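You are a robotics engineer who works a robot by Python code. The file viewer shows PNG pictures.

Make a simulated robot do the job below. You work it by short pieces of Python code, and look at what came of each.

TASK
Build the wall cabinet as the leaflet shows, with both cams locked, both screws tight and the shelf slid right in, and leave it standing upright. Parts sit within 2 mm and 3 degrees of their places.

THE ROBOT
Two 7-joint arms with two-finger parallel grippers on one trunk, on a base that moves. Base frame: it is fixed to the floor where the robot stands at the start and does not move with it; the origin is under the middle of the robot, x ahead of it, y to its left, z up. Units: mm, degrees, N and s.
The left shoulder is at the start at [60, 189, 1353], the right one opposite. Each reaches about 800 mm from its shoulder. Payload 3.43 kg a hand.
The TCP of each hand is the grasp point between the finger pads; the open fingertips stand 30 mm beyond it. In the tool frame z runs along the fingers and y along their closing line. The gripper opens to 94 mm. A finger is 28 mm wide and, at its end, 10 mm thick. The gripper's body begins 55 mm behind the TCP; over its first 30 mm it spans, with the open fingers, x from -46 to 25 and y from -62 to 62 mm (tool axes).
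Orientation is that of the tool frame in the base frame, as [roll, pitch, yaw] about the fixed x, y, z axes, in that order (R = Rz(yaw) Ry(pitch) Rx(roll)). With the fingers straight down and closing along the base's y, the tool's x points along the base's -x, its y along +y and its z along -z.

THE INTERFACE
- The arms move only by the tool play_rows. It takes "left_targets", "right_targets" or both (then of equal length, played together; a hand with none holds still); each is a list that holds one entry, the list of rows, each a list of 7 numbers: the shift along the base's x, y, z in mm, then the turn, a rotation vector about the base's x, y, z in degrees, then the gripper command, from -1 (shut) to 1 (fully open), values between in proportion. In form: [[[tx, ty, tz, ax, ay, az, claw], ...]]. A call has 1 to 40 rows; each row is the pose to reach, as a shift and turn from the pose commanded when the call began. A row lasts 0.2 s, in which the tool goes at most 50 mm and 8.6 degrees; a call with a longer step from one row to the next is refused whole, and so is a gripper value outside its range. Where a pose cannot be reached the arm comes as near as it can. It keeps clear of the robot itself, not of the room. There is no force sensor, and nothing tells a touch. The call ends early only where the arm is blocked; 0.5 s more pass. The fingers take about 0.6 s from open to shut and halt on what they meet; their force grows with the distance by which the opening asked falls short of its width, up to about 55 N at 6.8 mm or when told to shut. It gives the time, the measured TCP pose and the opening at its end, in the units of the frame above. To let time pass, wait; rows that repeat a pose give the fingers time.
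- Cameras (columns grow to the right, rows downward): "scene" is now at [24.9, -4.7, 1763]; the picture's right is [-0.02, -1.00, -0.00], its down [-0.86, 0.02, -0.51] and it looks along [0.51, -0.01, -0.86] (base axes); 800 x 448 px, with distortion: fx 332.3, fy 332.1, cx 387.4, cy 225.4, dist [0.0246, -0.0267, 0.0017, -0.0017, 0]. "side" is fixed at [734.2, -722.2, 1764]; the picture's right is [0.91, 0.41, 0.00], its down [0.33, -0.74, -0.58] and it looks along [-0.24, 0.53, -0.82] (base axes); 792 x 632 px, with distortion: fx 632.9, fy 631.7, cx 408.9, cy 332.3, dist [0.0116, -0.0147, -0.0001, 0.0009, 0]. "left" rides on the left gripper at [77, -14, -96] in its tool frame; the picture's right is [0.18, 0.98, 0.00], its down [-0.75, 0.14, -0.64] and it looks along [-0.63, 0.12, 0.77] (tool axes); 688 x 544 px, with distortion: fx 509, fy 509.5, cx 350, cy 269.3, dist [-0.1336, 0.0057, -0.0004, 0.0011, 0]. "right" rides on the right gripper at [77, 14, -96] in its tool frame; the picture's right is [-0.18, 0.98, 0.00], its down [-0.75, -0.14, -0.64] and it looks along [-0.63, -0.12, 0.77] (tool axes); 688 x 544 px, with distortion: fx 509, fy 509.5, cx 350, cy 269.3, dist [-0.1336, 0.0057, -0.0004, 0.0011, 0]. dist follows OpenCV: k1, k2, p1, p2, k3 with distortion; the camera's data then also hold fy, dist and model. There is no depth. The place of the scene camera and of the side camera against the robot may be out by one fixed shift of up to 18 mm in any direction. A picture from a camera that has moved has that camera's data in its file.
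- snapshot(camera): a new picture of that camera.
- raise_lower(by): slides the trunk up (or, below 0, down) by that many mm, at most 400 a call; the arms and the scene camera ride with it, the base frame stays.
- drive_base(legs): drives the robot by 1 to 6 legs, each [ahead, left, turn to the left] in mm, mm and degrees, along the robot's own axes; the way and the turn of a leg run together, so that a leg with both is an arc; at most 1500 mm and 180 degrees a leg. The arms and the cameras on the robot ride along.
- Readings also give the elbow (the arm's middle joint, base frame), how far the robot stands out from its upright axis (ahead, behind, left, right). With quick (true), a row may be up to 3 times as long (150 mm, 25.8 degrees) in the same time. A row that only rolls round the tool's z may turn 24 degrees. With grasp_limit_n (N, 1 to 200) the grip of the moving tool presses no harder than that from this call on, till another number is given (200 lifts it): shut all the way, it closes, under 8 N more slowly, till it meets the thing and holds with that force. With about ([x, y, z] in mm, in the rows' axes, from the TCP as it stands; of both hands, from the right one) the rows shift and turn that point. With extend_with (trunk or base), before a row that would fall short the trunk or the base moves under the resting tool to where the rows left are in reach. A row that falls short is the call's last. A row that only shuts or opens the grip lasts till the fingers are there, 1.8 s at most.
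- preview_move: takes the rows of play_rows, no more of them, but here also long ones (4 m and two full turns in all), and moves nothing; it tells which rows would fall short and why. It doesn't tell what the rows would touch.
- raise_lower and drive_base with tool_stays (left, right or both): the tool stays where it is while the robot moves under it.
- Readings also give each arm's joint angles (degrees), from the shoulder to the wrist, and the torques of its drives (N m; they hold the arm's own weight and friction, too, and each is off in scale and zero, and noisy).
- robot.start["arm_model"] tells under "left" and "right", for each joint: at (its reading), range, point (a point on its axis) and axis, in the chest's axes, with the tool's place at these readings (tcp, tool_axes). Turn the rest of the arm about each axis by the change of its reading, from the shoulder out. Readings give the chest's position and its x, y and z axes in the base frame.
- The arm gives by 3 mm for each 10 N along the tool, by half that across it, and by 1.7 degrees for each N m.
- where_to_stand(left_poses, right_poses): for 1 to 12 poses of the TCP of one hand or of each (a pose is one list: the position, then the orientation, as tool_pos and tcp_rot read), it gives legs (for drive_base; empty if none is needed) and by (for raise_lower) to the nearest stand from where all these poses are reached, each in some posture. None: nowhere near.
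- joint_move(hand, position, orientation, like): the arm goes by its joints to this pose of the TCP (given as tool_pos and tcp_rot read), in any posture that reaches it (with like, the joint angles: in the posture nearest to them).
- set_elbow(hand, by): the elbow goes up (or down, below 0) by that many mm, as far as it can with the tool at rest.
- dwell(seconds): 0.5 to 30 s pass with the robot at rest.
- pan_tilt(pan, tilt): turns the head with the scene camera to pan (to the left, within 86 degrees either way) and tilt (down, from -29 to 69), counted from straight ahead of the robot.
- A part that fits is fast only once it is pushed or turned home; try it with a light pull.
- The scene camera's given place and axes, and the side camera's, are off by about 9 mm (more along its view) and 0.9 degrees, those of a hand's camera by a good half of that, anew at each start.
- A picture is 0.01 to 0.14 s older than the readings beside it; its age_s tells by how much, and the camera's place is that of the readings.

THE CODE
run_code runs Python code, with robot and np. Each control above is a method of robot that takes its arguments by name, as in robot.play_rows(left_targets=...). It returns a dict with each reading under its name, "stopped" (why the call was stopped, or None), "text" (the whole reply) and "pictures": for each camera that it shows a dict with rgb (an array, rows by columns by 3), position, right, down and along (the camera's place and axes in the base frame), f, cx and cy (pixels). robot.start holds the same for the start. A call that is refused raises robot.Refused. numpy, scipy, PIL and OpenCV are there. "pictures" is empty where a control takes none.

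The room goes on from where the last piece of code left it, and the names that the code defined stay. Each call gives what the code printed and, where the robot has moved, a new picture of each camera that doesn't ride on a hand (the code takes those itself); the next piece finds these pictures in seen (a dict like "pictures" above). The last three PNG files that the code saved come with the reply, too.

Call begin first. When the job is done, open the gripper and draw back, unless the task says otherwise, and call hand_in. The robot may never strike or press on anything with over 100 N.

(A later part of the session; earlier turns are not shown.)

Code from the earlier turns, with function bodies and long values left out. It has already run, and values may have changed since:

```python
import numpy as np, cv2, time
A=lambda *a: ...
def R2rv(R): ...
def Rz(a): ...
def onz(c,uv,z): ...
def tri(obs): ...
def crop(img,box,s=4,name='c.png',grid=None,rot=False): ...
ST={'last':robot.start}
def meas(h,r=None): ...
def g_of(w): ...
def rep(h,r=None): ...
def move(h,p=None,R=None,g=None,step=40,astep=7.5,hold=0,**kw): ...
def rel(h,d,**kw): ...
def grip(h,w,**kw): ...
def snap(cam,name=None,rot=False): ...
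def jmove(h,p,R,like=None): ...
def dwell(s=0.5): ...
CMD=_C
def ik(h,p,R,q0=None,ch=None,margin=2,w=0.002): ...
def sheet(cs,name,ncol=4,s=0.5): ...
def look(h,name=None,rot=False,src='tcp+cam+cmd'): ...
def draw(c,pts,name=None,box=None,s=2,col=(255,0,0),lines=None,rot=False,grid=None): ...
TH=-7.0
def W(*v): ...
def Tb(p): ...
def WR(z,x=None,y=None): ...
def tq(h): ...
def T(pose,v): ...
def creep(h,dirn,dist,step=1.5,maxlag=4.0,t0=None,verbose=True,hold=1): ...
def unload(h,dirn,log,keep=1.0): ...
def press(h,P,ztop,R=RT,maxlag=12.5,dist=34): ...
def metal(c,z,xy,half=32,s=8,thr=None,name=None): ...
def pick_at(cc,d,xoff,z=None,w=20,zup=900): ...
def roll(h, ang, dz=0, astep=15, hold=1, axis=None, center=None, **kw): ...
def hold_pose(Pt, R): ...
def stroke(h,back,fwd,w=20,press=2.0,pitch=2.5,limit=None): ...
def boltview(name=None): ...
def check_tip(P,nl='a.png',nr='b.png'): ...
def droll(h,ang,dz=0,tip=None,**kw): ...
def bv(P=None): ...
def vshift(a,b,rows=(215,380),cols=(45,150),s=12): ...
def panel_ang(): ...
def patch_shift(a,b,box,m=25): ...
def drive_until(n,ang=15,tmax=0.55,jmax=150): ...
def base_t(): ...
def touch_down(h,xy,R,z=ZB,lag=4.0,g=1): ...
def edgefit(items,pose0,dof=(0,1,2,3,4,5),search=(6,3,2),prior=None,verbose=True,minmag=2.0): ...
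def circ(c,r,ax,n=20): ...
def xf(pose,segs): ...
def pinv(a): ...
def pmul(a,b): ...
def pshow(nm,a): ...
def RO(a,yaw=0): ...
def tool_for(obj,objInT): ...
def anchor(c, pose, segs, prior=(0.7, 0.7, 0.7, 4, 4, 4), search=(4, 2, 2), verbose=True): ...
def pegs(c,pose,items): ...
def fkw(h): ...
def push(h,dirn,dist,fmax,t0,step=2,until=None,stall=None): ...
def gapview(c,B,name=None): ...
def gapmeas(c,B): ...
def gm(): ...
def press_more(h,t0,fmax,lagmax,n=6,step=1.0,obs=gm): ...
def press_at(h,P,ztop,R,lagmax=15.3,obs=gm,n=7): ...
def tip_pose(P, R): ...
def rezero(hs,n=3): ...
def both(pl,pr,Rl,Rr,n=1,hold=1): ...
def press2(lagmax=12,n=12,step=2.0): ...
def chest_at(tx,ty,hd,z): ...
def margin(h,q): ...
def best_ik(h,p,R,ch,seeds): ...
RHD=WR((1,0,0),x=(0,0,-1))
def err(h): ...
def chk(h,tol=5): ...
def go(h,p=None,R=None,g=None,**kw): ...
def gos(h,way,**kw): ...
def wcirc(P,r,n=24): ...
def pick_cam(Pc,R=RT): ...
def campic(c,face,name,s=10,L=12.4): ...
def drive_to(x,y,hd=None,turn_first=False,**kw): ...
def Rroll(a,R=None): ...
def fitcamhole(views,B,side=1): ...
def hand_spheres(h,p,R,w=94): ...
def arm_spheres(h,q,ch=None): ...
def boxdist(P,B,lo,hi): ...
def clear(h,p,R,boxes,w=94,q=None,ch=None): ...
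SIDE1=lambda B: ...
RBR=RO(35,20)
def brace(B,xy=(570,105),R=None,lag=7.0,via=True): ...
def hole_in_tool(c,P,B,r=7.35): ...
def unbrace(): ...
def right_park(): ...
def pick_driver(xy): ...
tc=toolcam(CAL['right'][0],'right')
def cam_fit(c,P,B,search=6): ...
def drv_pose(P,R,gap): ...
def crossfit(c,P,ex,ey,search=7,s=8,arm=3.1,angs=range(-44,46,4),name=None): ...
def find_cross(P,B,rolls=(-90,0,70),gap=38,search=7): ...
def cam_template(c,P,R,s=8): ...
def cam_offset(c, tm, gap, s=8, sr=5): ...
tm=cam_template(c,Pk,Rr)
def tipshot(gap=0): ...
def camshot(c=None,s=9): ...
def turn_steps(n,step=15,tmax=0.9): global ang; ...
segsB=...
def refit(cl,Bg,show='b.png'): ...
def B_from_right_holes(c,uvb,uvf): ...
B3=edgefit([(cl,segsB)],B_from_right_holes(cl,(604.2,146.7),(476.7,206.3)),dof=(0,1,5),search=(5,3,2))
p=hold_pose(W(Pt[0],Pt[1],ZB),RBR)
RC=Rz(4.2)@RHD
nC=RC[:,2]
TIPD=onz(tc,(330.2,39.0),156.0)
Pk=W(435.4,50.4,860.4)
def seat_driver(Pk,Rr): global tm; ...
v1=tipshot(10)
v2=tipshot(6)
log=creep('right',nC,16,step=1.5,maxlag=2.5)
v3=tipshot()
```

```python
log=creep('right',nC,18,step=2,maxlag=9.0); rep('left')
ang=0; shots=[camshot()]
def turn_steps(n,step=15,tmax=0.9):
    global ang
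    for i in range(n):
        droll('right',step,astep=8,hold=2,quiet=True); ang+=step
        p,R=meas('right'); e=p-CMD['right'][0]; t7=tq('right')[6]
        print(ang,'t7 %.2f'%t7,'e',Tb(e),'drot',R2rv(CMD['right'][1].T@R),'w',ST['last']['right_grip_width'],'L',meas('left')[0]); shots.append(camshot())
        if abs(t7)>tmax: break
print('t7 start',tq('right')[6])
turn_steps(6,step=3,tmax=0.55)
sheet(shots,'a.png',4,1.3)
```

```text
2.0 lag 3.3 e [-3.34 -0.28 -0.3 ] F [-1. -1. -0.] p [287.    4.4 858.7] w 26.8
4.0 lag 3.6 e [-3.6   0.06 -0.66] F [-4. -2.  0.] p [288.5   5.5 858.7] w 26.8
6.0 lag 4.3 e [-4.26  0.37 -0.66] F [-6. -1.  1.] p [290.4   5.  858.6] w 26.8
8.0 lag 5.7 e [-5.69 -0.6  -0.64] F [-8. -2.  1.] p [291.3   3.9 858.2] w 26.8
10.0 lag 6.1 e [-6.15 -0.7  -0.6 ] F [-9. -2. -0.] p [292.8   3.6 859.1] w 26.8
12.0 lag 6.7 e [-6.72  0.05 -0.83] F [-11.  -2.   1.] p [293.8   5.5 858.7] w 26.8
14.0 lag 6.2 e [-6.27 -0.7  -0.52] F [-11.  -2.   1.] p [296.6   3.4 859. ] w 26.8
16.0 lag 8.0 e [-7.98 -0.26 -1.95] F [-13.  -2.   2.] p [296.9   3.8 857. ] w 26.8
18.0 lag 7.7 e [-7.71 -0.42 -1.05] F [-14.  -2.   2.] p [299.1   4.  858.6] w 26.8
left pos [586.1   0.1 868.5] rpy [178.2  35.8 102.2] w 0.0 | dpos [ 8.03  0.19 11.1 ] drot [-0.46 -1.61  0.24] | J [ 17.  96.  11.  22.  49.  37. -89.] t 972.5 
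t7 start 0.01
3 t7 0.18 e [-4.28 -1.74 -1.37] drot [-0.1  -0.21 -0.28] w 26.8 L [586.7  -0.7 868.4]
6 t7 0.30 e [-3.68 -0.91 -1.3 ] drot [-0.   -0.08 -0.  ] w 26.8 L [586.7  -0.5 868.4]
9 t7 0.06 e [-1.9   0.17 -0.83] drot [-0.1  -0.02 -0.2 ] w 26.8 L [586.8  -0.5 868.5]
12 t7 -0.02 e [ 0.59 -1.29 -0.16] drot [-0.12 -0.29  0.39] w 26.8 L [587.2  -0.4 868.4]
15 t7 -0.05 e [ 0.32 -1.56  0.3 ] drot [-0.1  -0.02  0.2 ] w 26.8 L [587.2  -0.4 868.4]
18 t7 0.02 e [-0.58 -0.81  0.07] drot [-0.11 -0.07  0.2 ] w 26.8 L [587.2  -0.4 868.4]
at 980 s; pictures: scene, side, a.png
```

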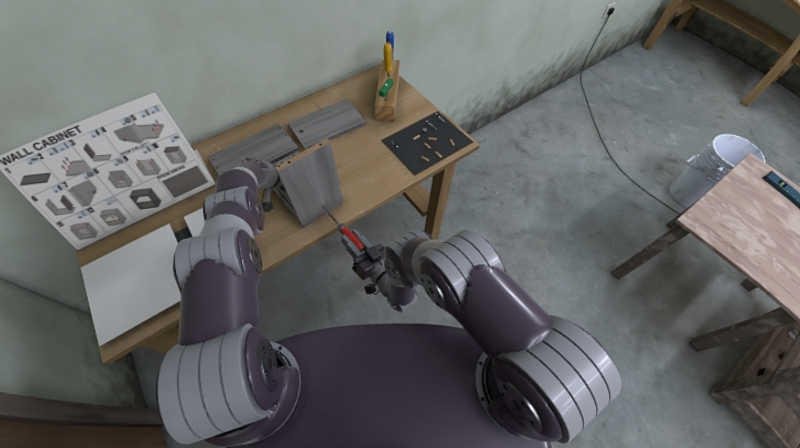

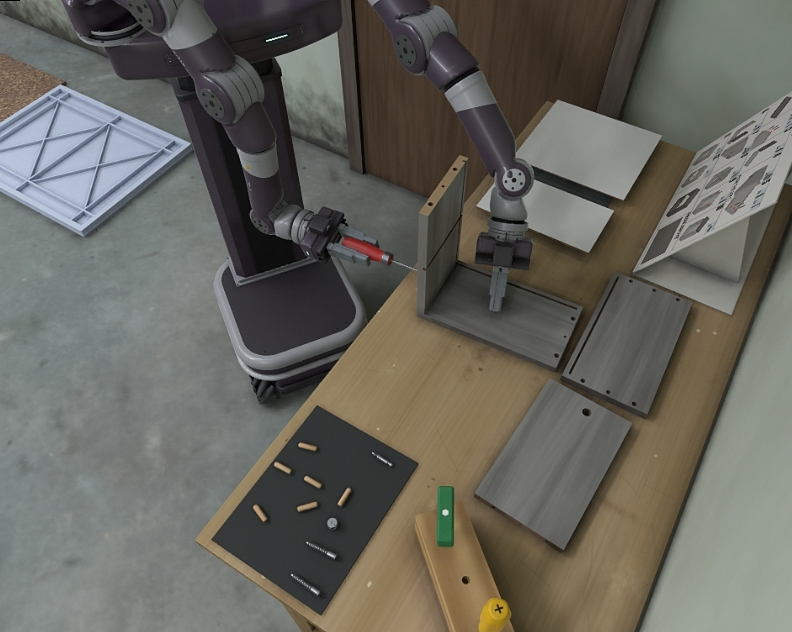

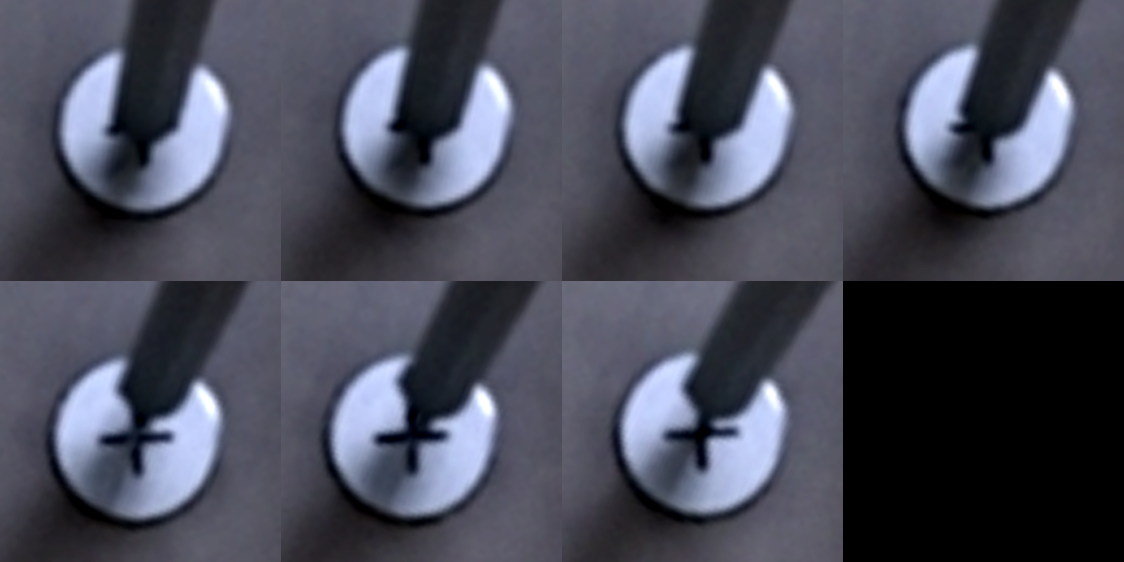

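```python
s0=snap('side'); dwell(3); s1=snap('side')
print('shift of side top',patch_shift(s0['rgb'],s1['rgb'],(440,150,475,200)),'far end',patch_shift(s0['rgb'],s1['rgb'],(545,305,580,370),m=6))
rep('left'); print(tq('left'), Tb(ST['last']['left_elbow']))
q=A(ST['last']['left_joint angles']); p,R=meas('left')
Bn=(B3[0]+W(23,0,0),B3[1]); sp=arm_spheres('left',q); print([(Tb(P).round(0),round(boxdist(P,*SIDE1(Bn))-r)) for P,r in sp])
crop(s1,(380,60,620,380),3,'a.png'); crop(snap('scene'),(190,110,400,280),5,'b.png');
```

```text
shift of side top (0, 0, 1.0) far end (0, 0, 1.0)
left pos [587.2  -0.4 868.4] rpy [178.6  35.6 102.4] w 0.0 | dpos [ 9.13 -0.31 11.  ] drot [-0.33 -1.25  0.21] | J [ 17.  95.  12.  23.  49.  37. -89.] t 983.1 
[-4.83 -3.23  3.73  3.08 -1.43  1.6  -0.01] [ 316.69  252.48 1180.6 ]
[(array([ 538.,  183., 1036.]), 35), (array([ 511.,  192., 1059.]), 22), (array([ 484.,  200., 1082.]), 18), (array([ 457.,  209., 1106.]), 29), (array([ 430.,  218., 1129.]), 48), (array([ 403.,  227., 1152.]), 76), (array([ 318.,  254., 1180.]), 126), (array([ 183.,  298., 1258.]), 287)]
at 983 s; pictures: scene, side, a.png, b.png
```

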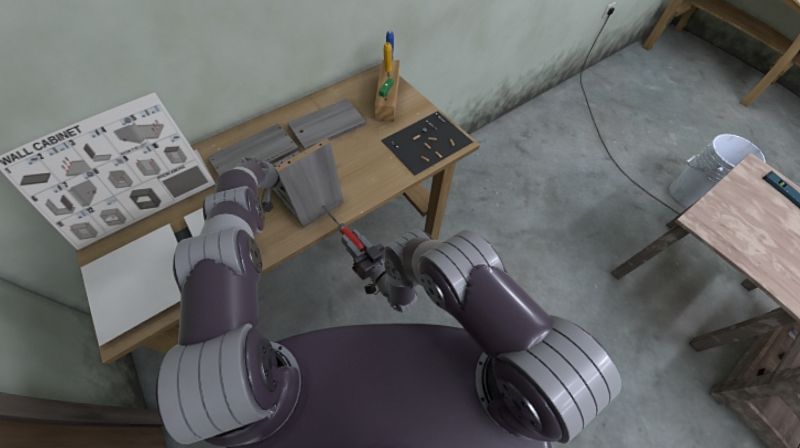

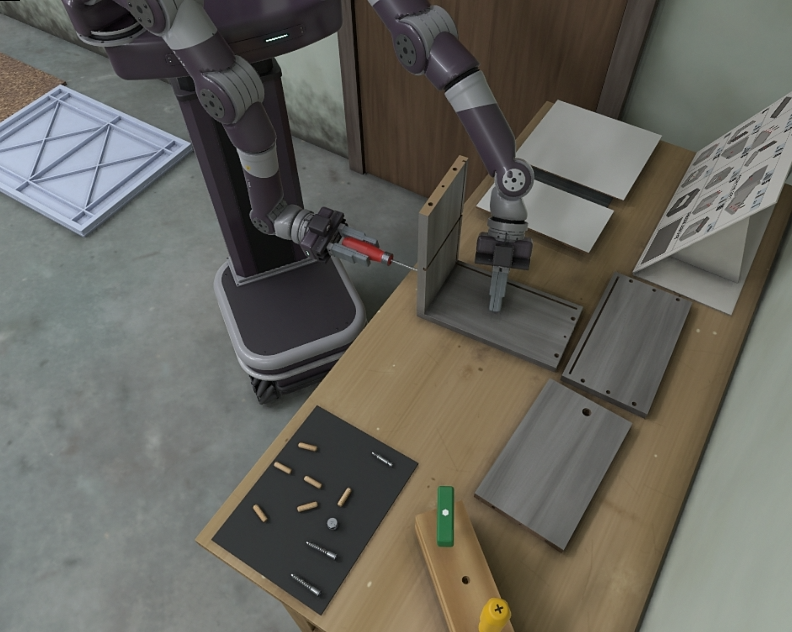

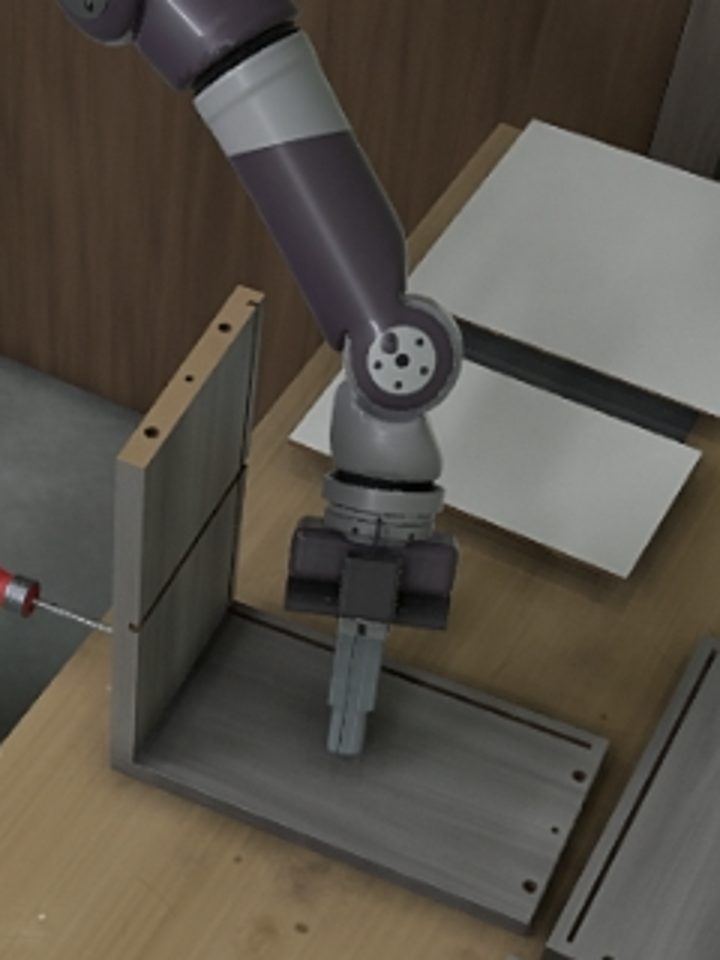

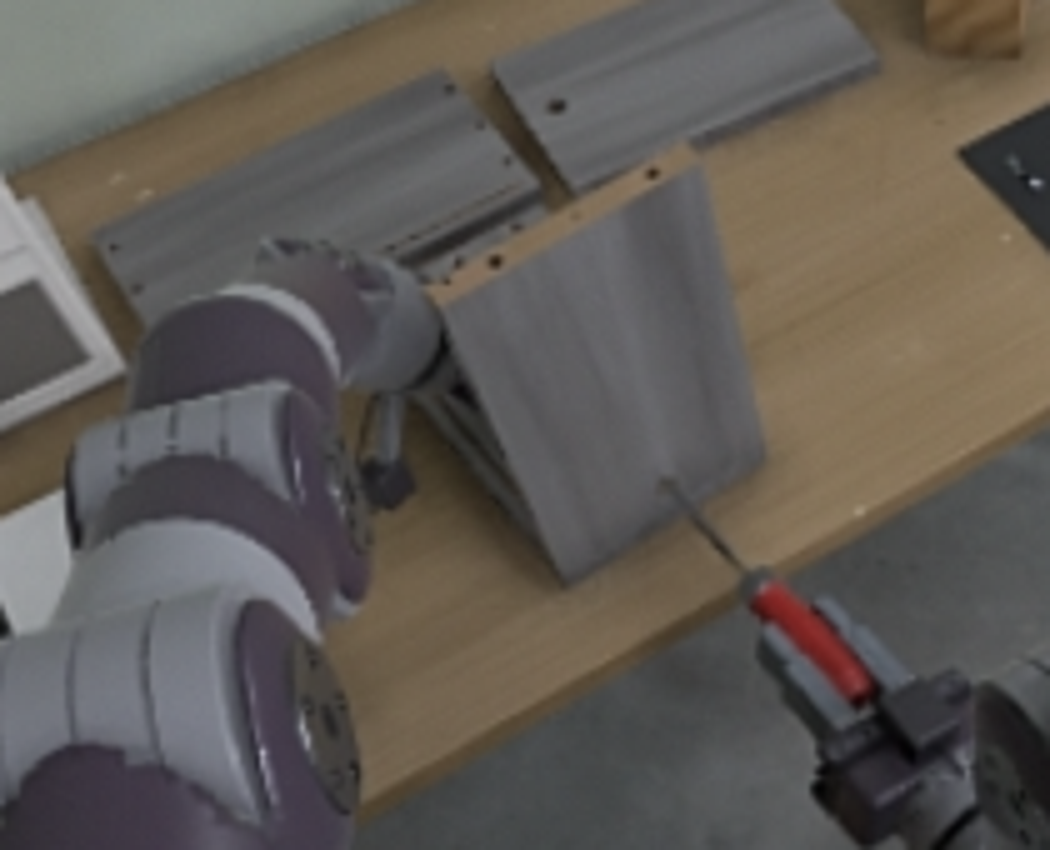

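```python
rel('right',-nC*40,step=12,quiet=True)
rel('left',(0,0,18),step=4,quiet=True); rel('left',W(10,55,45),step=12,g=1,hold=4)
cl=look('left','a.png')
def RPIN(b,yaw=0):
    b=np.radians(b); return Rz(yaw)@WR((0,-np.cos(b),-np.sin(b)),x=(0,-np.sin(b),np.cos(b)))
for b in (10,15,20):
    R=RPIN(b,4); p=T(Bn,(80-42,0,72))
    for seed in ((20,80,10,60,-90,-80,-140),(20,80,30,60,-70,-70,-170),(20,60,30,80,-70,-90,150)):
        q,e=ik('left',p,R,A(seed),margin=4); print(b,q.round(0),round(e,1))
```

```text
left pos [596.5  53.  918.1] rpy [-179.6   35.   103.3] w 94.0 | dpos [ 1.8  -0.28 -2.3 ] drot [-0.07  0.32  0.07] | J [ 23.  75.  26.  32.  52.  38. -97.] t 987.7 
10 [  27.   91.   15.   55.  -82.  -77. -162.] 0.0
10 [  27.   89.   22.   50.  -83.  -77. -160.] 0.0
10 [ 25.  99. -12.  91. -66. -77. 168.] 52.5
15 [  27.   87.   16.   59.  -83.  -72. -162.] 0.0
15 [  27.   85.   23.   53.  -84.  -72. -160.] 0.0
15 [ 25.  96. -12.  94. -66. -73. 168.] 50.1
20 [  26.   83.   17.   62.  -84.  -67. -162.] 0.0
20 [  26.   81.   24.   56.  -85.  -67. -160.] 0.0
20 [ 24.  94. -12.  96. -64. -68. 168.] 48.2
at 988 s; pictures: scene, side, a.png
```

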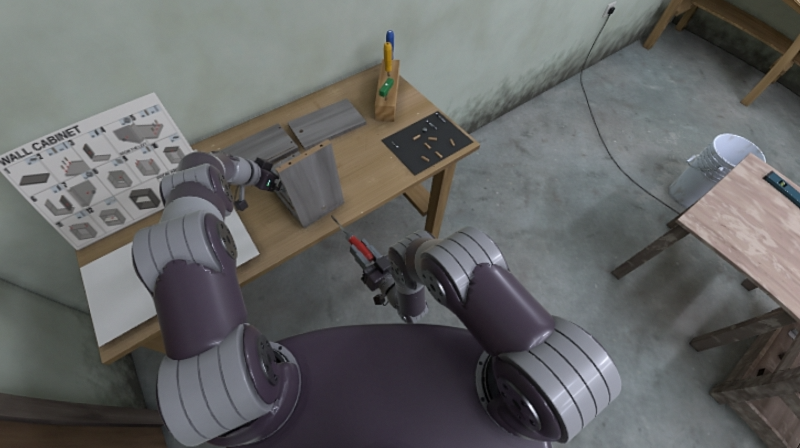

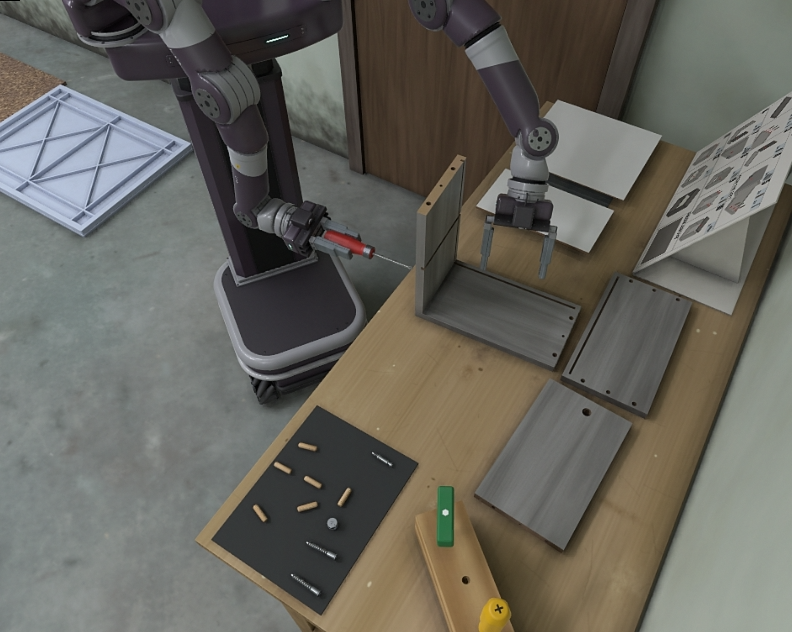

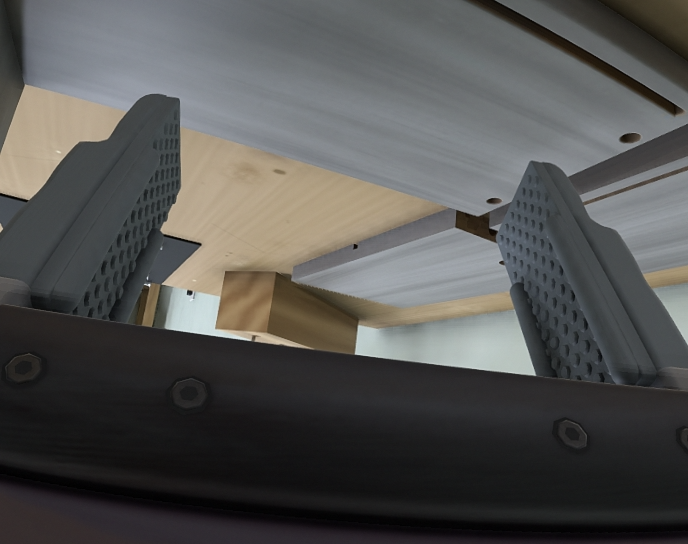

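```python
B3=edgefit([(cl,segsB)],B_from_right_holes(cl,(629.5,138),(493.5,200.5)),dof=(0,1,5),search=(5,3,2)); pshow('B',B3)
yawB=R2rv(Rz(-TH-90)@B3[1])[2]; RP=RPIN(15,yawB); pP=T(B3,(80-42,0,70)); print(Tb(pP),yawB)
gos('left',[(W(560,330,1000),RBR),(W(400,400,1050),RBR)],step=35,quiet=True)
q,e=ik('left',W(390,380,1040),RPIN(35,0),A(35,60,16,80,-83,-60,-160),margin=4); print(q,e)
jmove('left',W(390,380,1040),RPIN(35,0),like=q)
gos('left',[(pP-RP[:,2]*130+A(0,0,25),RP,g_of(60)),(pP-RP[:,2]*95,RP)],step=25,hold=3)
cl=look('left','a.png')
segsS=[[(80,-8,10),(80,-8,100)],[(80,8,10),(80,8,100)]]
draw(cl,[],'b.png',lines=xf(B3,segsS),s=1.2);
```

```text
hole spacing 90.94935900374891
fit dx [ 0.67  0.12  0.    0.    0.   -0.06]
   [(0, 11, 0.3, 0.3), (1, 54, -0.2, 0.2), (2, 20, -0.0, 0.0), (3, 20, -0.2, 0.3), (4, 20, 0.2, 0.5), (5, 32, -0.0, 0.0)]
B table pos [465.46  51.53 835.8 ] rotvec [ 0.    0.   94.12]
[462.73  89.43 905.8 ] 4.1228308799194116
[  64.18   50.93   16.6    92.2  -128.95  -66.35 -160.93] 5.892727413172663e-05
left pos [ 432.7  331.  1040. ] rpy [-179.9  -55.3  -96.9] w 94.0 | dpos [-0.7   1.36  0.  ] drot [-0.3  -0.02  0.18] | J [  64.   49.   29.   82. -129.  -67. -161.] t 994.4 
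left pos [473.7 124.5 931. ] rpy [179.1 -75.2 -92.2] w 60.0 | dpos [-1.08  0.48  0.61] drot [-0.19  0.24 -0.19] | J [  40.   82.   26.   55.  -95.  -76. -162.] t 997.1
at 997 s; pictures: scene, side, a.png, b.png
```

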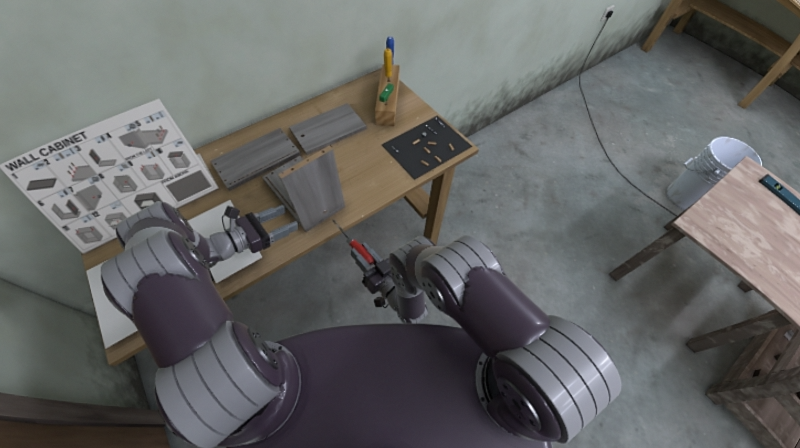

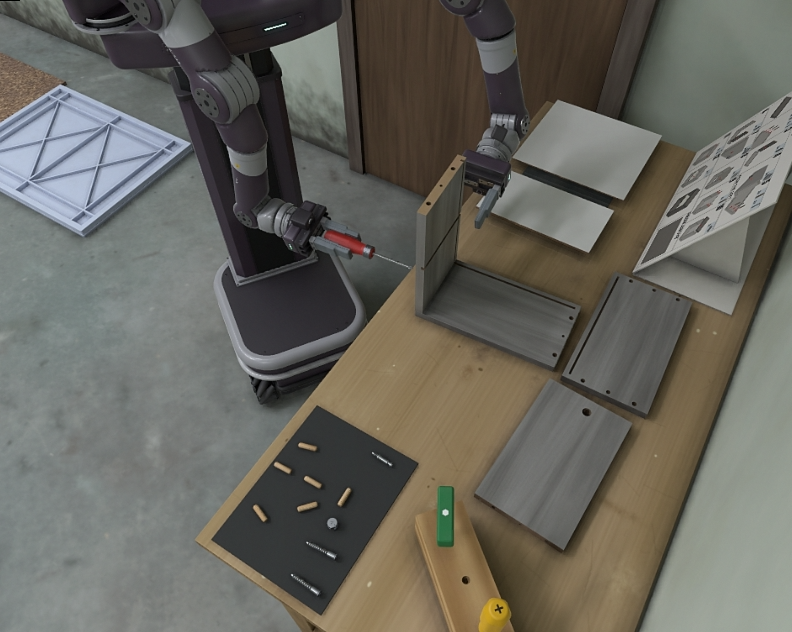

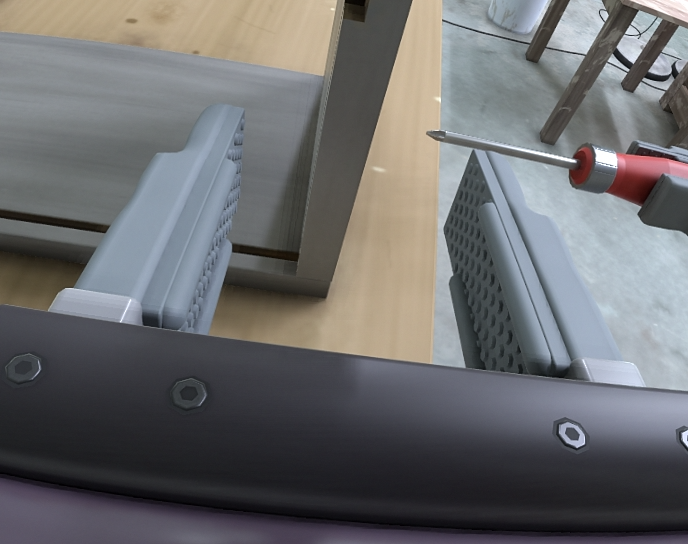

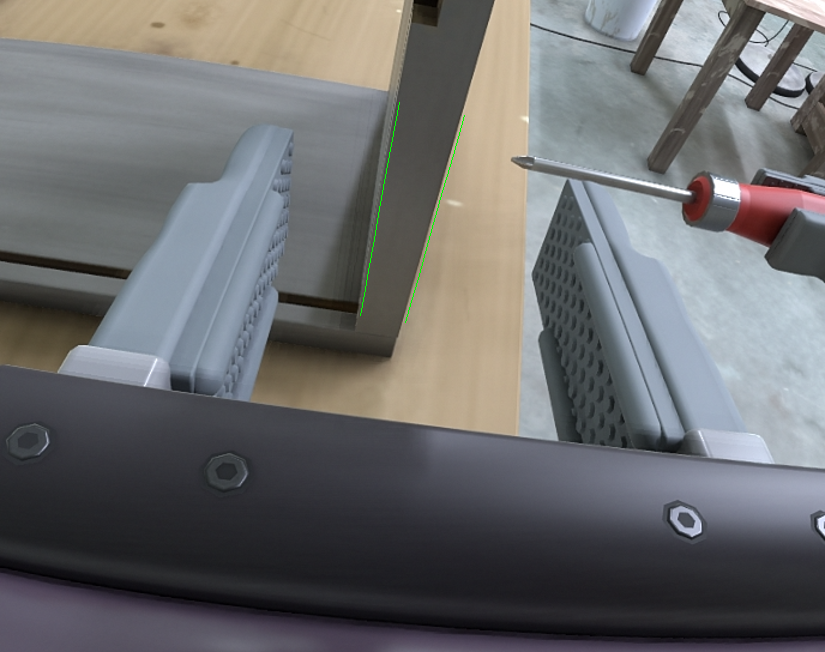

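```python
pP=pP+W(0.7,0,0)
move('left',pP,RP,g=g_of(44),step=12,hold=2)
grip('left',0)
rel('right',-nC*20,quiet=True)
rel('left',-nC*20,step=5,hold=2)
B3=(B3[0]-nC*20,B3[1]); Pk=T(B3,(0,8,25)); RC=Rz(yawB)@RHD; nC=RC[:,2]
cl=look('left','c.png')
def find_cross(P,B,rolls=(-90,0,70),gap=36,search=7,tol=1.3):
    obs=[]; vs=[]; Ps=[]
    for a in rolls:
        Rr=RC@Rz(a); go('right',drv_pose(P,Rr,gap),Rr,step=15,astep=8,hold=5,quiet=True); c=look('right')
        f=crossfit(c,P,B[1][:,0],(0,0,1),search,angs=range(-44,46,1)); print(a,Tb(f['P']),'ang',f['ang'],'score',round(f['score'],2)); obs.append((c,f['uv'])); Ps.append(f['P']); vs.append(np.array(draw(c,[f['P']],None,(290,0,370,80),5)))
    Q,res=tri(obs); print('cross',Tb(Q),res,'mean on plane',Tb(np.mean(Ps,0))); sheet(vs,'a.png',3,1.0)
    assert max(res)<tol,'bad fit'
    return np.mean(Ps,0)
Pk=find_cross(Pk,B3,rolls=(60,-4,-94))
```

```text
left pos [470.1  33.7 905.7] rpy [178.8 -75.1 -91.9] w 44.1 | dpos [-0.77  1.41 -0.1 ] drot [-0.09  0.31 -0.18] | J [  27.   90.   23.   47.  -84.  -72. -159.] t 999.3 
left pos [470.4  32.2 906.5] rpy [179.7 -74.9 -92.7] w 20.4 | dpos [-0.47 -0.09  0.7 ] drot [ 0.1   0.07 -0.11] | J [  27.   90.   23.   47.  -84.  -72. -159.] t 1000.0 
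left pos [450.   34.  905.7] rpy [179.6 -75.  -92.3] w 20.4 | dpos [-0.89  0.73 -0.1 ] drot [0.   0.1  0.19] | J [  26.   86.   27.   51.  -82.  -72. -164.] t 1002.2 
60 [437.45  50.61 859.42] ang -3 score 0.98
-4 [437.46  50.49 860.42] ang -3 score 0.96
-94 [437.35  51.99 861.05] ang -2 score 0.97
cross [434.54  50.84 859.98] [0.72, 0.47, 0.93] mean on plane [437.42  51.03 860.3 ]
at 1014 s; pictures: scene, side, c.png, a.png
```

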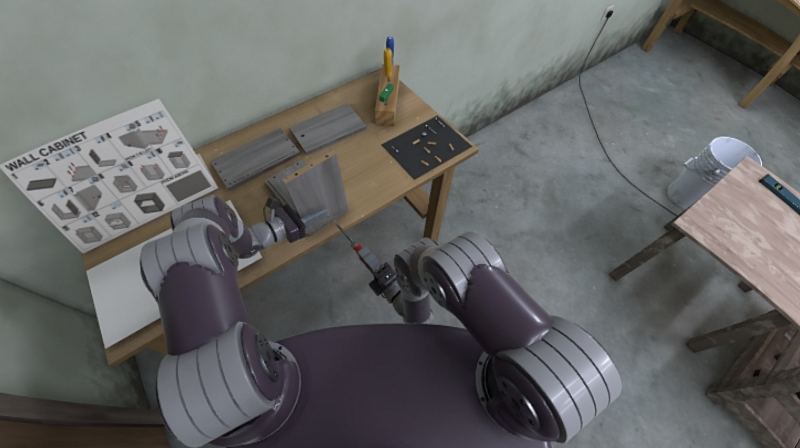

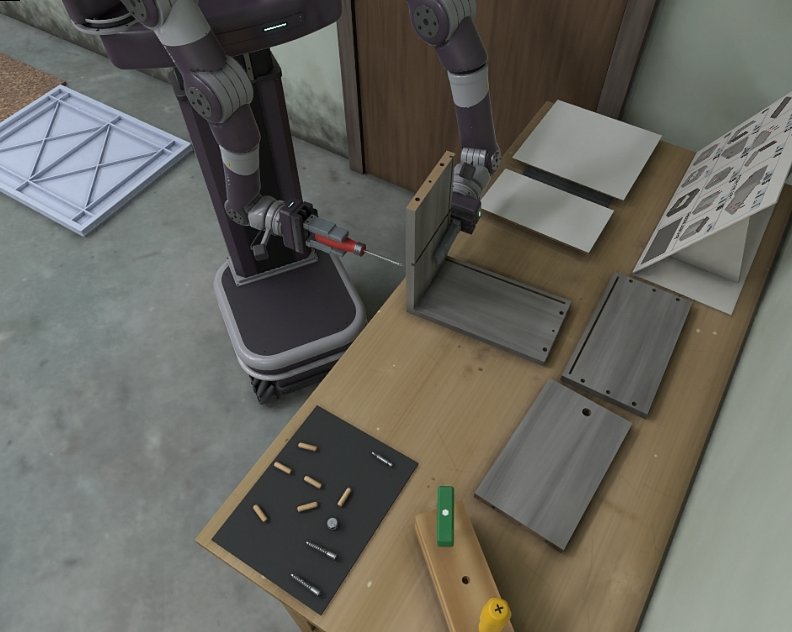

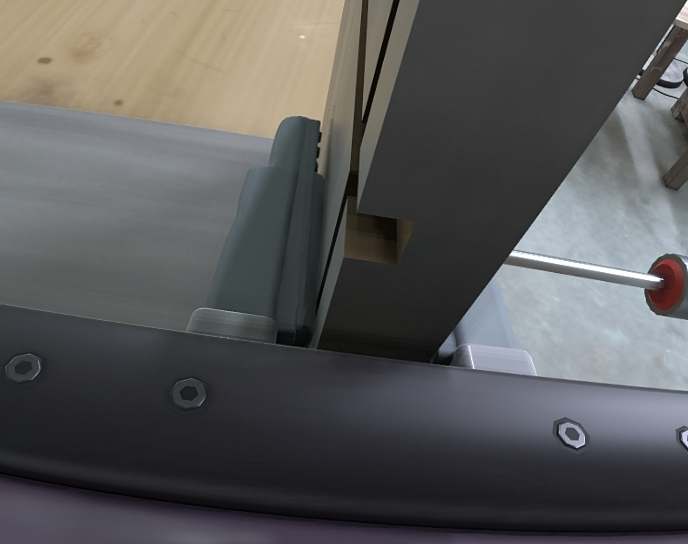

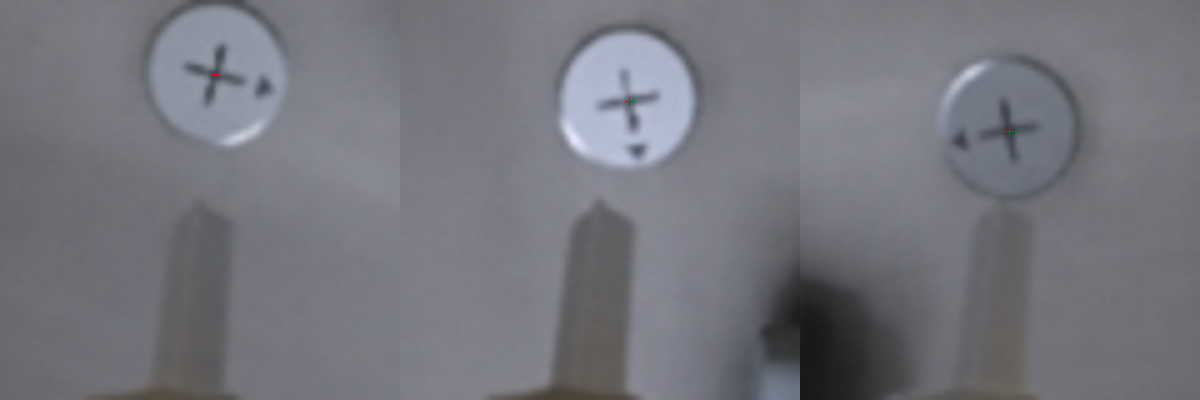

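```python
TIPD=onz(tc,(330.4,42.0),156.5); print(TIPD)
def seat_driver(Pk,Rr):
    global tm
    move('right',drv_pose(Pk,Rr,30),Rr,step=8,hold=4,quiet=True)
    c=look('right'); tm=cam_template(c,Pk,Rr); vs=[]
    move('right',drv_pose(Pk,Rr,8),Rr,step=8,hold=5,quiet=True)
    for gap,adv in ((10,4),(6,0)):
        c=look('right'); d,mx=cam_offset(c,tm,gap); print('offset',d,round(mx,2)); assert mx>0.7 and np.linalg.norm(d)<4
        rel('right',Rr@(d+A(0.3,0,0))*0.9+nC*adv,hold=4,quiet=True)
    vs.append(tipshot(6))
    log=creep('right',nC,16,step=1.5,maxlag=2.5); vs.append(tipshot()); sheet(vs,'b.png',2,1.0)
seat_driver(Pk,RC@Rz(-92))
```

```text
[ -2.43  -0.75 156.5 ]
offset [-0.88 -1.38  0.  ] 0.98
offset [-0.5 -0.5  0. ] 0.97
offset [0.12 0.25 0.  ] 0.96 tip [433.22  51.24 861.03]
1.5 lag -0.7 e [ 0.59 -1.5  -0.63] F [ 1.  0. -1.] p [282.1   2.7 861.3] w 26.8
2.9 lag -0.9 e [ 0.85 -0.99 -0.37] F [-0. -1. -0.] p [283.5   2.7 860.8] w 26.8
4.4 lag -1.0 e [ 0.92 -0.98 -0.48] F [-1. -0.  0.] p [284.8   2.9 861.3] w 26.8
5.8 lag 0.6 e [-0.65 -1.36  0.24] F [-1.  1.  1.] p [285.2   3.1 861.2] w 26.8
7.3 lag -1.0 e [ 0.95 -1.47 -1.3 ] F [-2.  0.  0.] p [288.4   2.9 860.1] w 26.8
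8.7 lag -0.2 e [ 0.21 -0.82  0.39] F [-6.  1. -0.] p [288.1   2.3 861.2] w 26.8
10.2 lag 1.2 e [-1.28 -0.51  1.2 ] F [-7.  2.  1.] p [288.1   3.  862.2] w 26.8
11.6 lag 2.4 e [-2.39 -0.35  0.97] F [-9.  2.  1.] p [288.4   3.1 862. ] w 26.8
13.1 lag 2.0 e [-2.   -0.47 -0.33] F [-11.   1.   2.] p [291.4   2.2 861.2] w 26.8
14.5 lag 3.1 e [-3.08 -0.33 -0.48] F [-13.   1.   3.] p [291.8   2.3 861.1] w 26.8
offset [-0.62 -0.25  0.  ] 0.94 tip [445.85  52.28 861.5 ]
at 1027 s; pictures: scene, side, b.png
```

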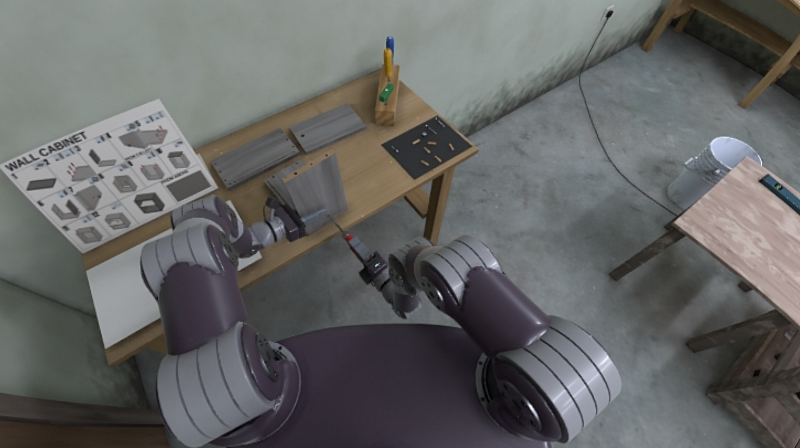

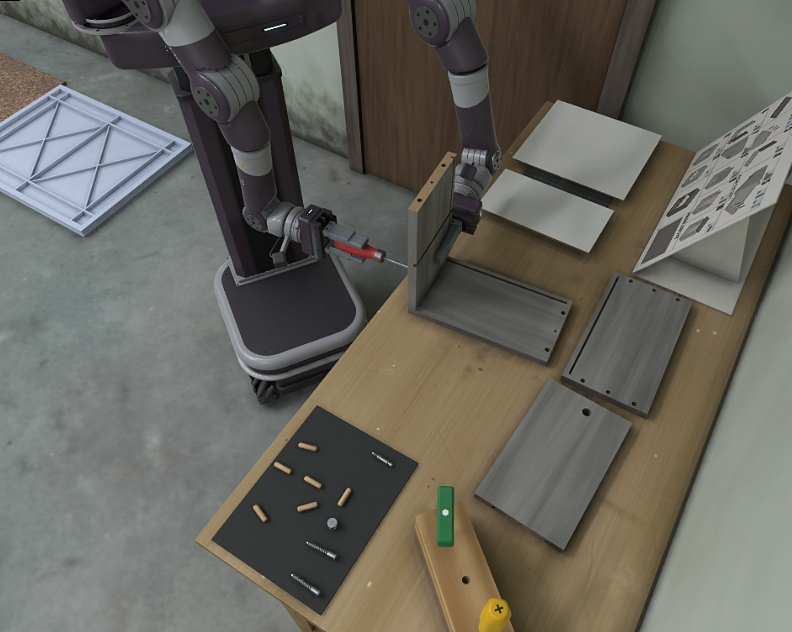

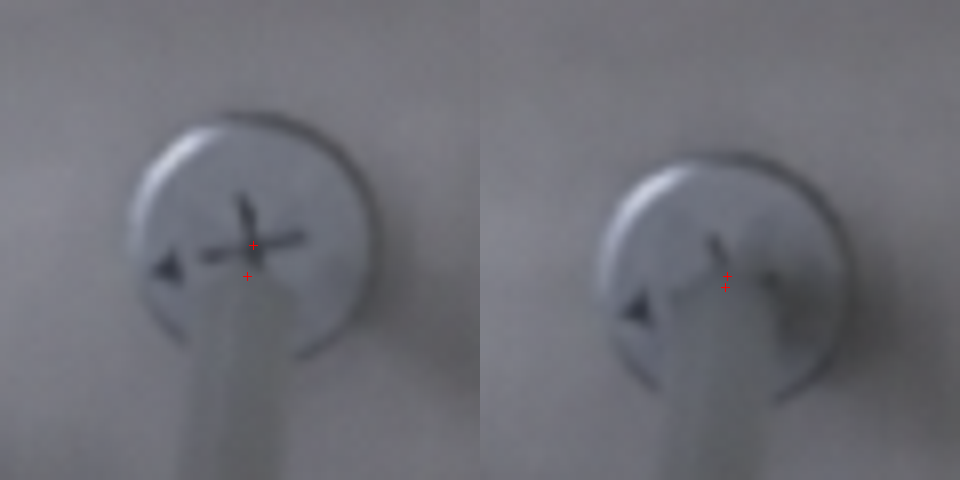

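```python
log=creep('right',nC,20,step=2,maxlag=7.3); rep('left')
ang=0; shots=[camshot()]
print('t7 start',tq('right')[6])
turn_steps(8,step=2.5,tmax=0.58)
sheet(shots,'a.png',5,1.2)
```

```text
2.0 lag 3.2 e [-3.27 -0.31 -2.14] F [-2.  0.  1.] p [293.6   2.9 858.7] w 26.8
4.0 lag 5.1 e [-5.2  -0.91 -0.96] F [-6.  1.  3.] p [293.4   2.2 860.5] w 26.8
6.0 lag 5.4 e [-5.39 -0.38 -1.51] F [-7.  1.  2.] p [295.6   1.9 859.7] w 26.8
8.0 lag 5.8 e [-5.84 -0.21 -1.08] F [-10.   1.   3.] p [297.    2.  860.2] w 26.8
10.0 lag 6.8 e [-6.78 -0.15 -0.75] F [-10.   1.   2.] p [297.3   3.  860.8] w 26.8
12.0 lag 8.4 e [-8.5  -0.93 -1.97] F [-13.   2.   3.] p [297.6   1.9 859.7] w 26.8
left pos [459.8  34.2 906.1] rpy [-175.9  -75.1  -94.9] w 20.3 | dpos [8.91 0.93 0.3 ] drot [-0.17 -1.05  1.94] | J [  26.   86.   27.   50.  -80.  -72. -164.] t 1030.6 
t7 start 0.08
2.5 t7 0.47 e [-8.61 -1.36 -1.39] drot [ 0.3  -0.08 -0.8 ] w 26.8 L [460.   33.8 906.6]
5.0 t7 0.64 e [-7.71 -1.29 -1.98] drot [ 0.29 -0.28 -1.1 ] w 26.8 L [459.7  33.4 906.8]
at 1032 s; pictures: scene, side, a.png
```

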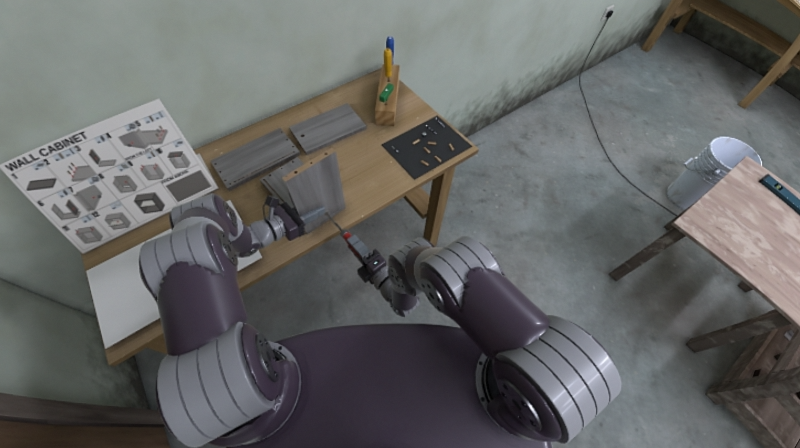

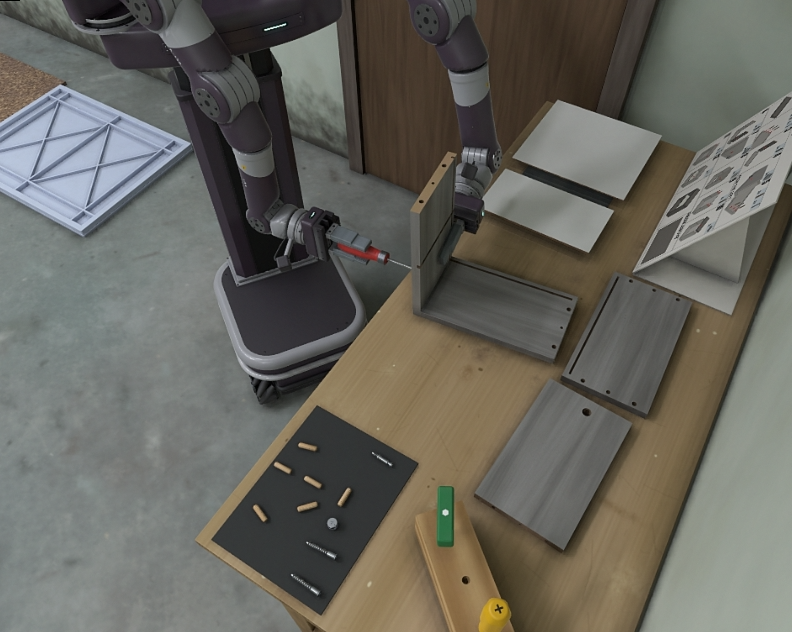

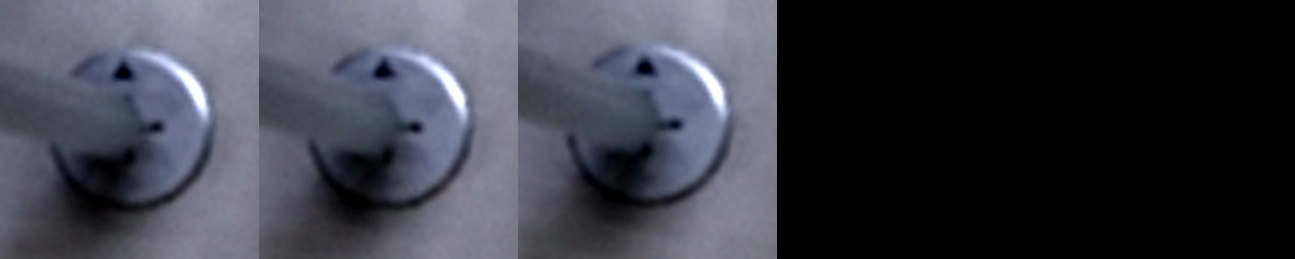

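```python
turn_steps(2,step=2.0,tmax=0.8)
sheet(shots,'b.png',5,1.2)
droll('right',-4,astep=8,hold=1,quiet=True)
rel('right',-nC*22,step=4,quiet=True); rel('right',-nC*25,step=12,hold=2,quiet=True); rep('left')
Pk2=find_cross(Pk+nC*2,B3,rolls=(-90,0,60))
```

```text
7.0 t7 0.27 e [-8.33  0.42 -2.  ] drot [ 0.27 -0.38 -0.1 ] w 26.8 L [460.2  33.7 905.9]
9.0 t7 0.40 e [-8.21  0.3  -1.72] drot [ 0.17 -0.28 -0.6 ] w 26.8 L [460.3  33.5 906.1]
left pos [451.4  33.1 905.5] rpy [179.8 -75.4 -92.6] w 20.3 | dpos [ 0.51 -0.17 -0.3 ] drot [-0.4   0.07  0.08] | J [  26.   86.   27.   51.  -82.  -72. -164.] t 1038.0 
-90 [439.31  52.67 861.67] ang 3 score 0.97
0 [439.5   50.05 861.3 ] ang 3 score 0.97
60 [439.47  50.43 859.67] ang 4 score 0.98
cross [434.28  50.78 860.26] [1.05, 0.73, 0.96] mean on plane [439.43  51.05 860.88]
at 1046 s; pictures: scene, side, b.png, a.png
```

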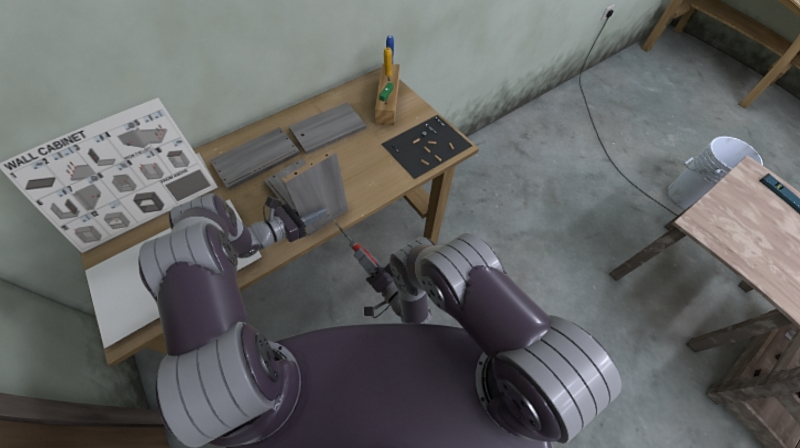

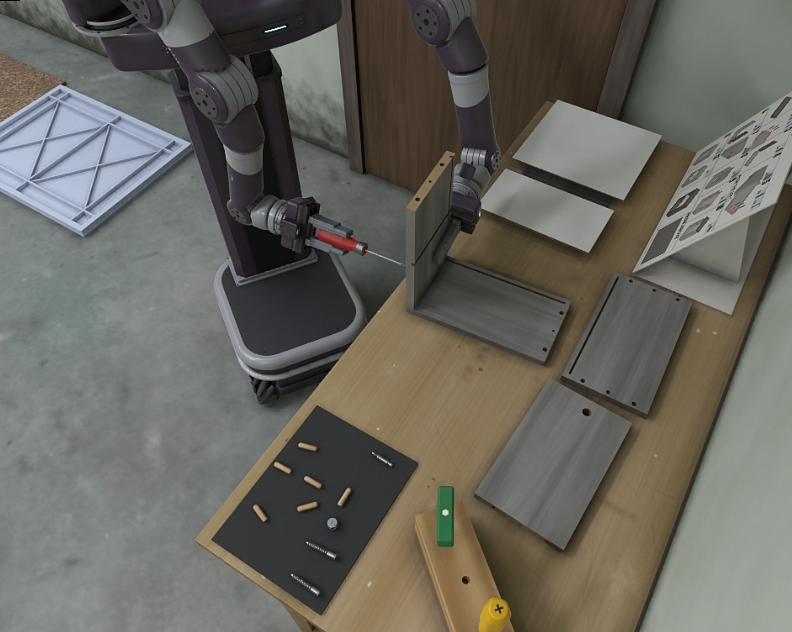

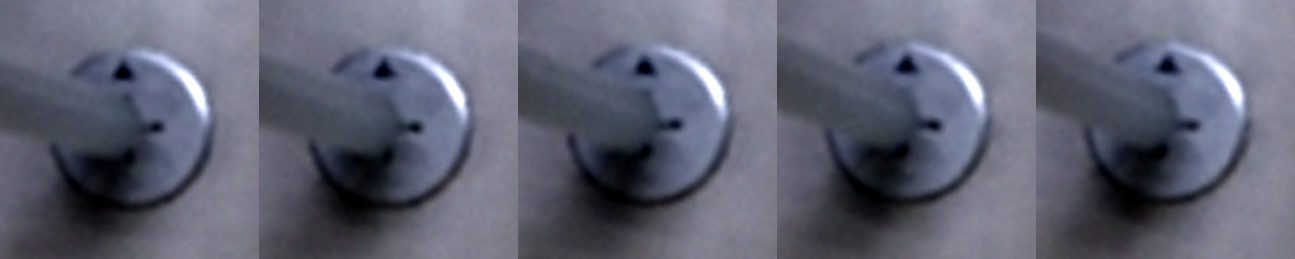

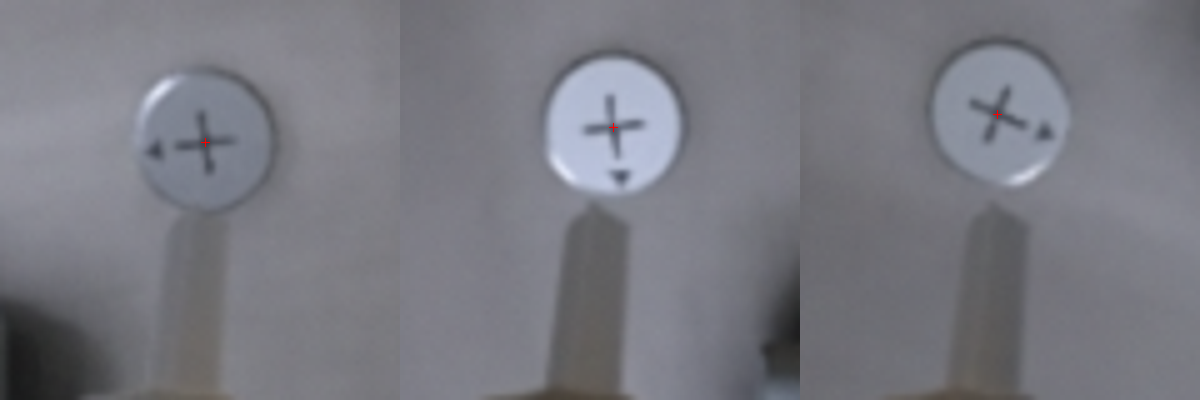

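```python
TIPD=onz(tc,(329.3,42.6),156.5); print(TIPD)
Pk=Pk2-nC*2
go('right',drv_pose(Pk,RC@Rz(-87),36),RC@Rz(-87),astep=8,hold=2,quiet=True)
seat_driver(Pk,RC@Rz(-87))
log=creep('right',nC,20,step=2.5,maxlag=7.5,verbose=False); print(log[-1]); rep('left')
ang=0; shots=[camshot()]
print('t7 start',tq('right')[6])
turn_steps(9,step=1.5,tmax=0.82)
sheet(shots,'a.png',5,1.2)
```

```text
[ -2.61  -1.31 156.5 ]
offset [-2. -1.  0.] 0.98
offset [-0.25 -0.12  0.  ] 0.97
offset [-0.25 -0.12  0.  ] 0.97 tip [433.18  52.07 861.6 ]
1.5 lag -1.3 e [ 1.23 -1.44  0.33] F [ 1.  1. -0.] p [283.3   3.2 860.9] w 26.8
2.9 lag -0.0 e [-0.02 -1.33  0.13] F [-0. -0. -0.] p [282.9   2.9 860.2] w 26.8
4.4 lag 0.0 e [-0.08 -0.94 -1.21] F [ 1.  0. -2.] p [283.4   3.5 858.9] w 26.8
5.8 lag -1.4 e [ 1.32 -2.28 -1.01] F [-0.  1. -0.] p [287.3   2.2 859.7] w 26.8
7.3 lag 0.2 e [-0.23 -1.27 -0.04] F [ 0.  1. -2.] p [286.8   2.7 860.7] w 26.8
8.7 lag 0.4 e [-0.47 -1.78 -0.09] F [-3.  1. -0.] p [287.8   2.3 860.7] w 26.8
10.2 lag 1.5 e [-1.63 -1.99 -0.15] F [-4.  1.  0.] p [288.    2.1 861. ] w 26.8
11.6 lag 2.2 e [-2.27 -1.78 -0.66] F [-6.  1. -0.] p [289.2   1.7 860. ] w 26.8
13.1 lag 2.9 e [-2.91 -1.07 -0.59] F [-8.  1.  1.] p [289.9   2.6 860.4] w 26.8
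offset [-0.62  0.    0.  ] 0.94 tip [444.52  52.44 861.46]
(12.5, np.float64(7.984744784741747))
left pos [458.8  33.  906.2] rpy [-176.8  -75.2  -94.3] w 20.2 | dpos [ 7.91 -0.27  0.4 ] drot [-0.25 -0.81  1.67] | J [  26.   85.   28.   52.  -80.  -72. -165.] t 1063.1 
t7 start -0.05
1.5 t7 -0.05 e [-7.05 -0.69 -2.26] drot [ 0.18 -0.28  0.4 ] w 26.8 L [459.2  33.  906.4]
3.0 t7 0.28 e [-8.22 -1.88 -1.9 ] drot [ 0.45 -0.48 -0.3 ] w 26.8 L [459.1  32.8 906.7]
4.5 t7 0.42 e [-8.21 -1.92 -1.73] drot [ 0.55 -0.38 -0.7 ] w 26.8 L [459.   32.3 907.1]
6.0 t7 0.42 e [-8.15 -1.65 -1.47] drot [ 0.44 -0.38 -0.6 ] w 26.8 L [459.   32.4 907.1]
7.5 t7 0.44 e [-8.17 -1.5  -1.81] drot [ 0.53 -0.37 -0.6 ] w 26.8 L [459.   32.4 907.1]
9.0 t7 0.45 e [-8.15 -1.65 -2.05] drot [ 0.62 -0.37 -0.4 ] w 26.8 L [458.9  32.4 907.1]
10.5 t7 0.01 e [-8.15 -1.7  -2.09] drot [ 0.69 -0.47 -0.5 ] w 26.8 L [459.2  32.6 907.3]
12.0 t7 0.66 e [-8.44 -1.78 -3.33] drot [ 0.55 -0.56 -0.5 ] w 26.8 L [458.8  32.6 907.2]
13.5 t7 0.46 e [-6.27 -0.66 -1.07] drot [ 0.57 -0.46 -0.8 ] w 26.8 L [459.3  32.6 907.4]
at 1072 s; pictures: scene, side, b.png, a.png
```

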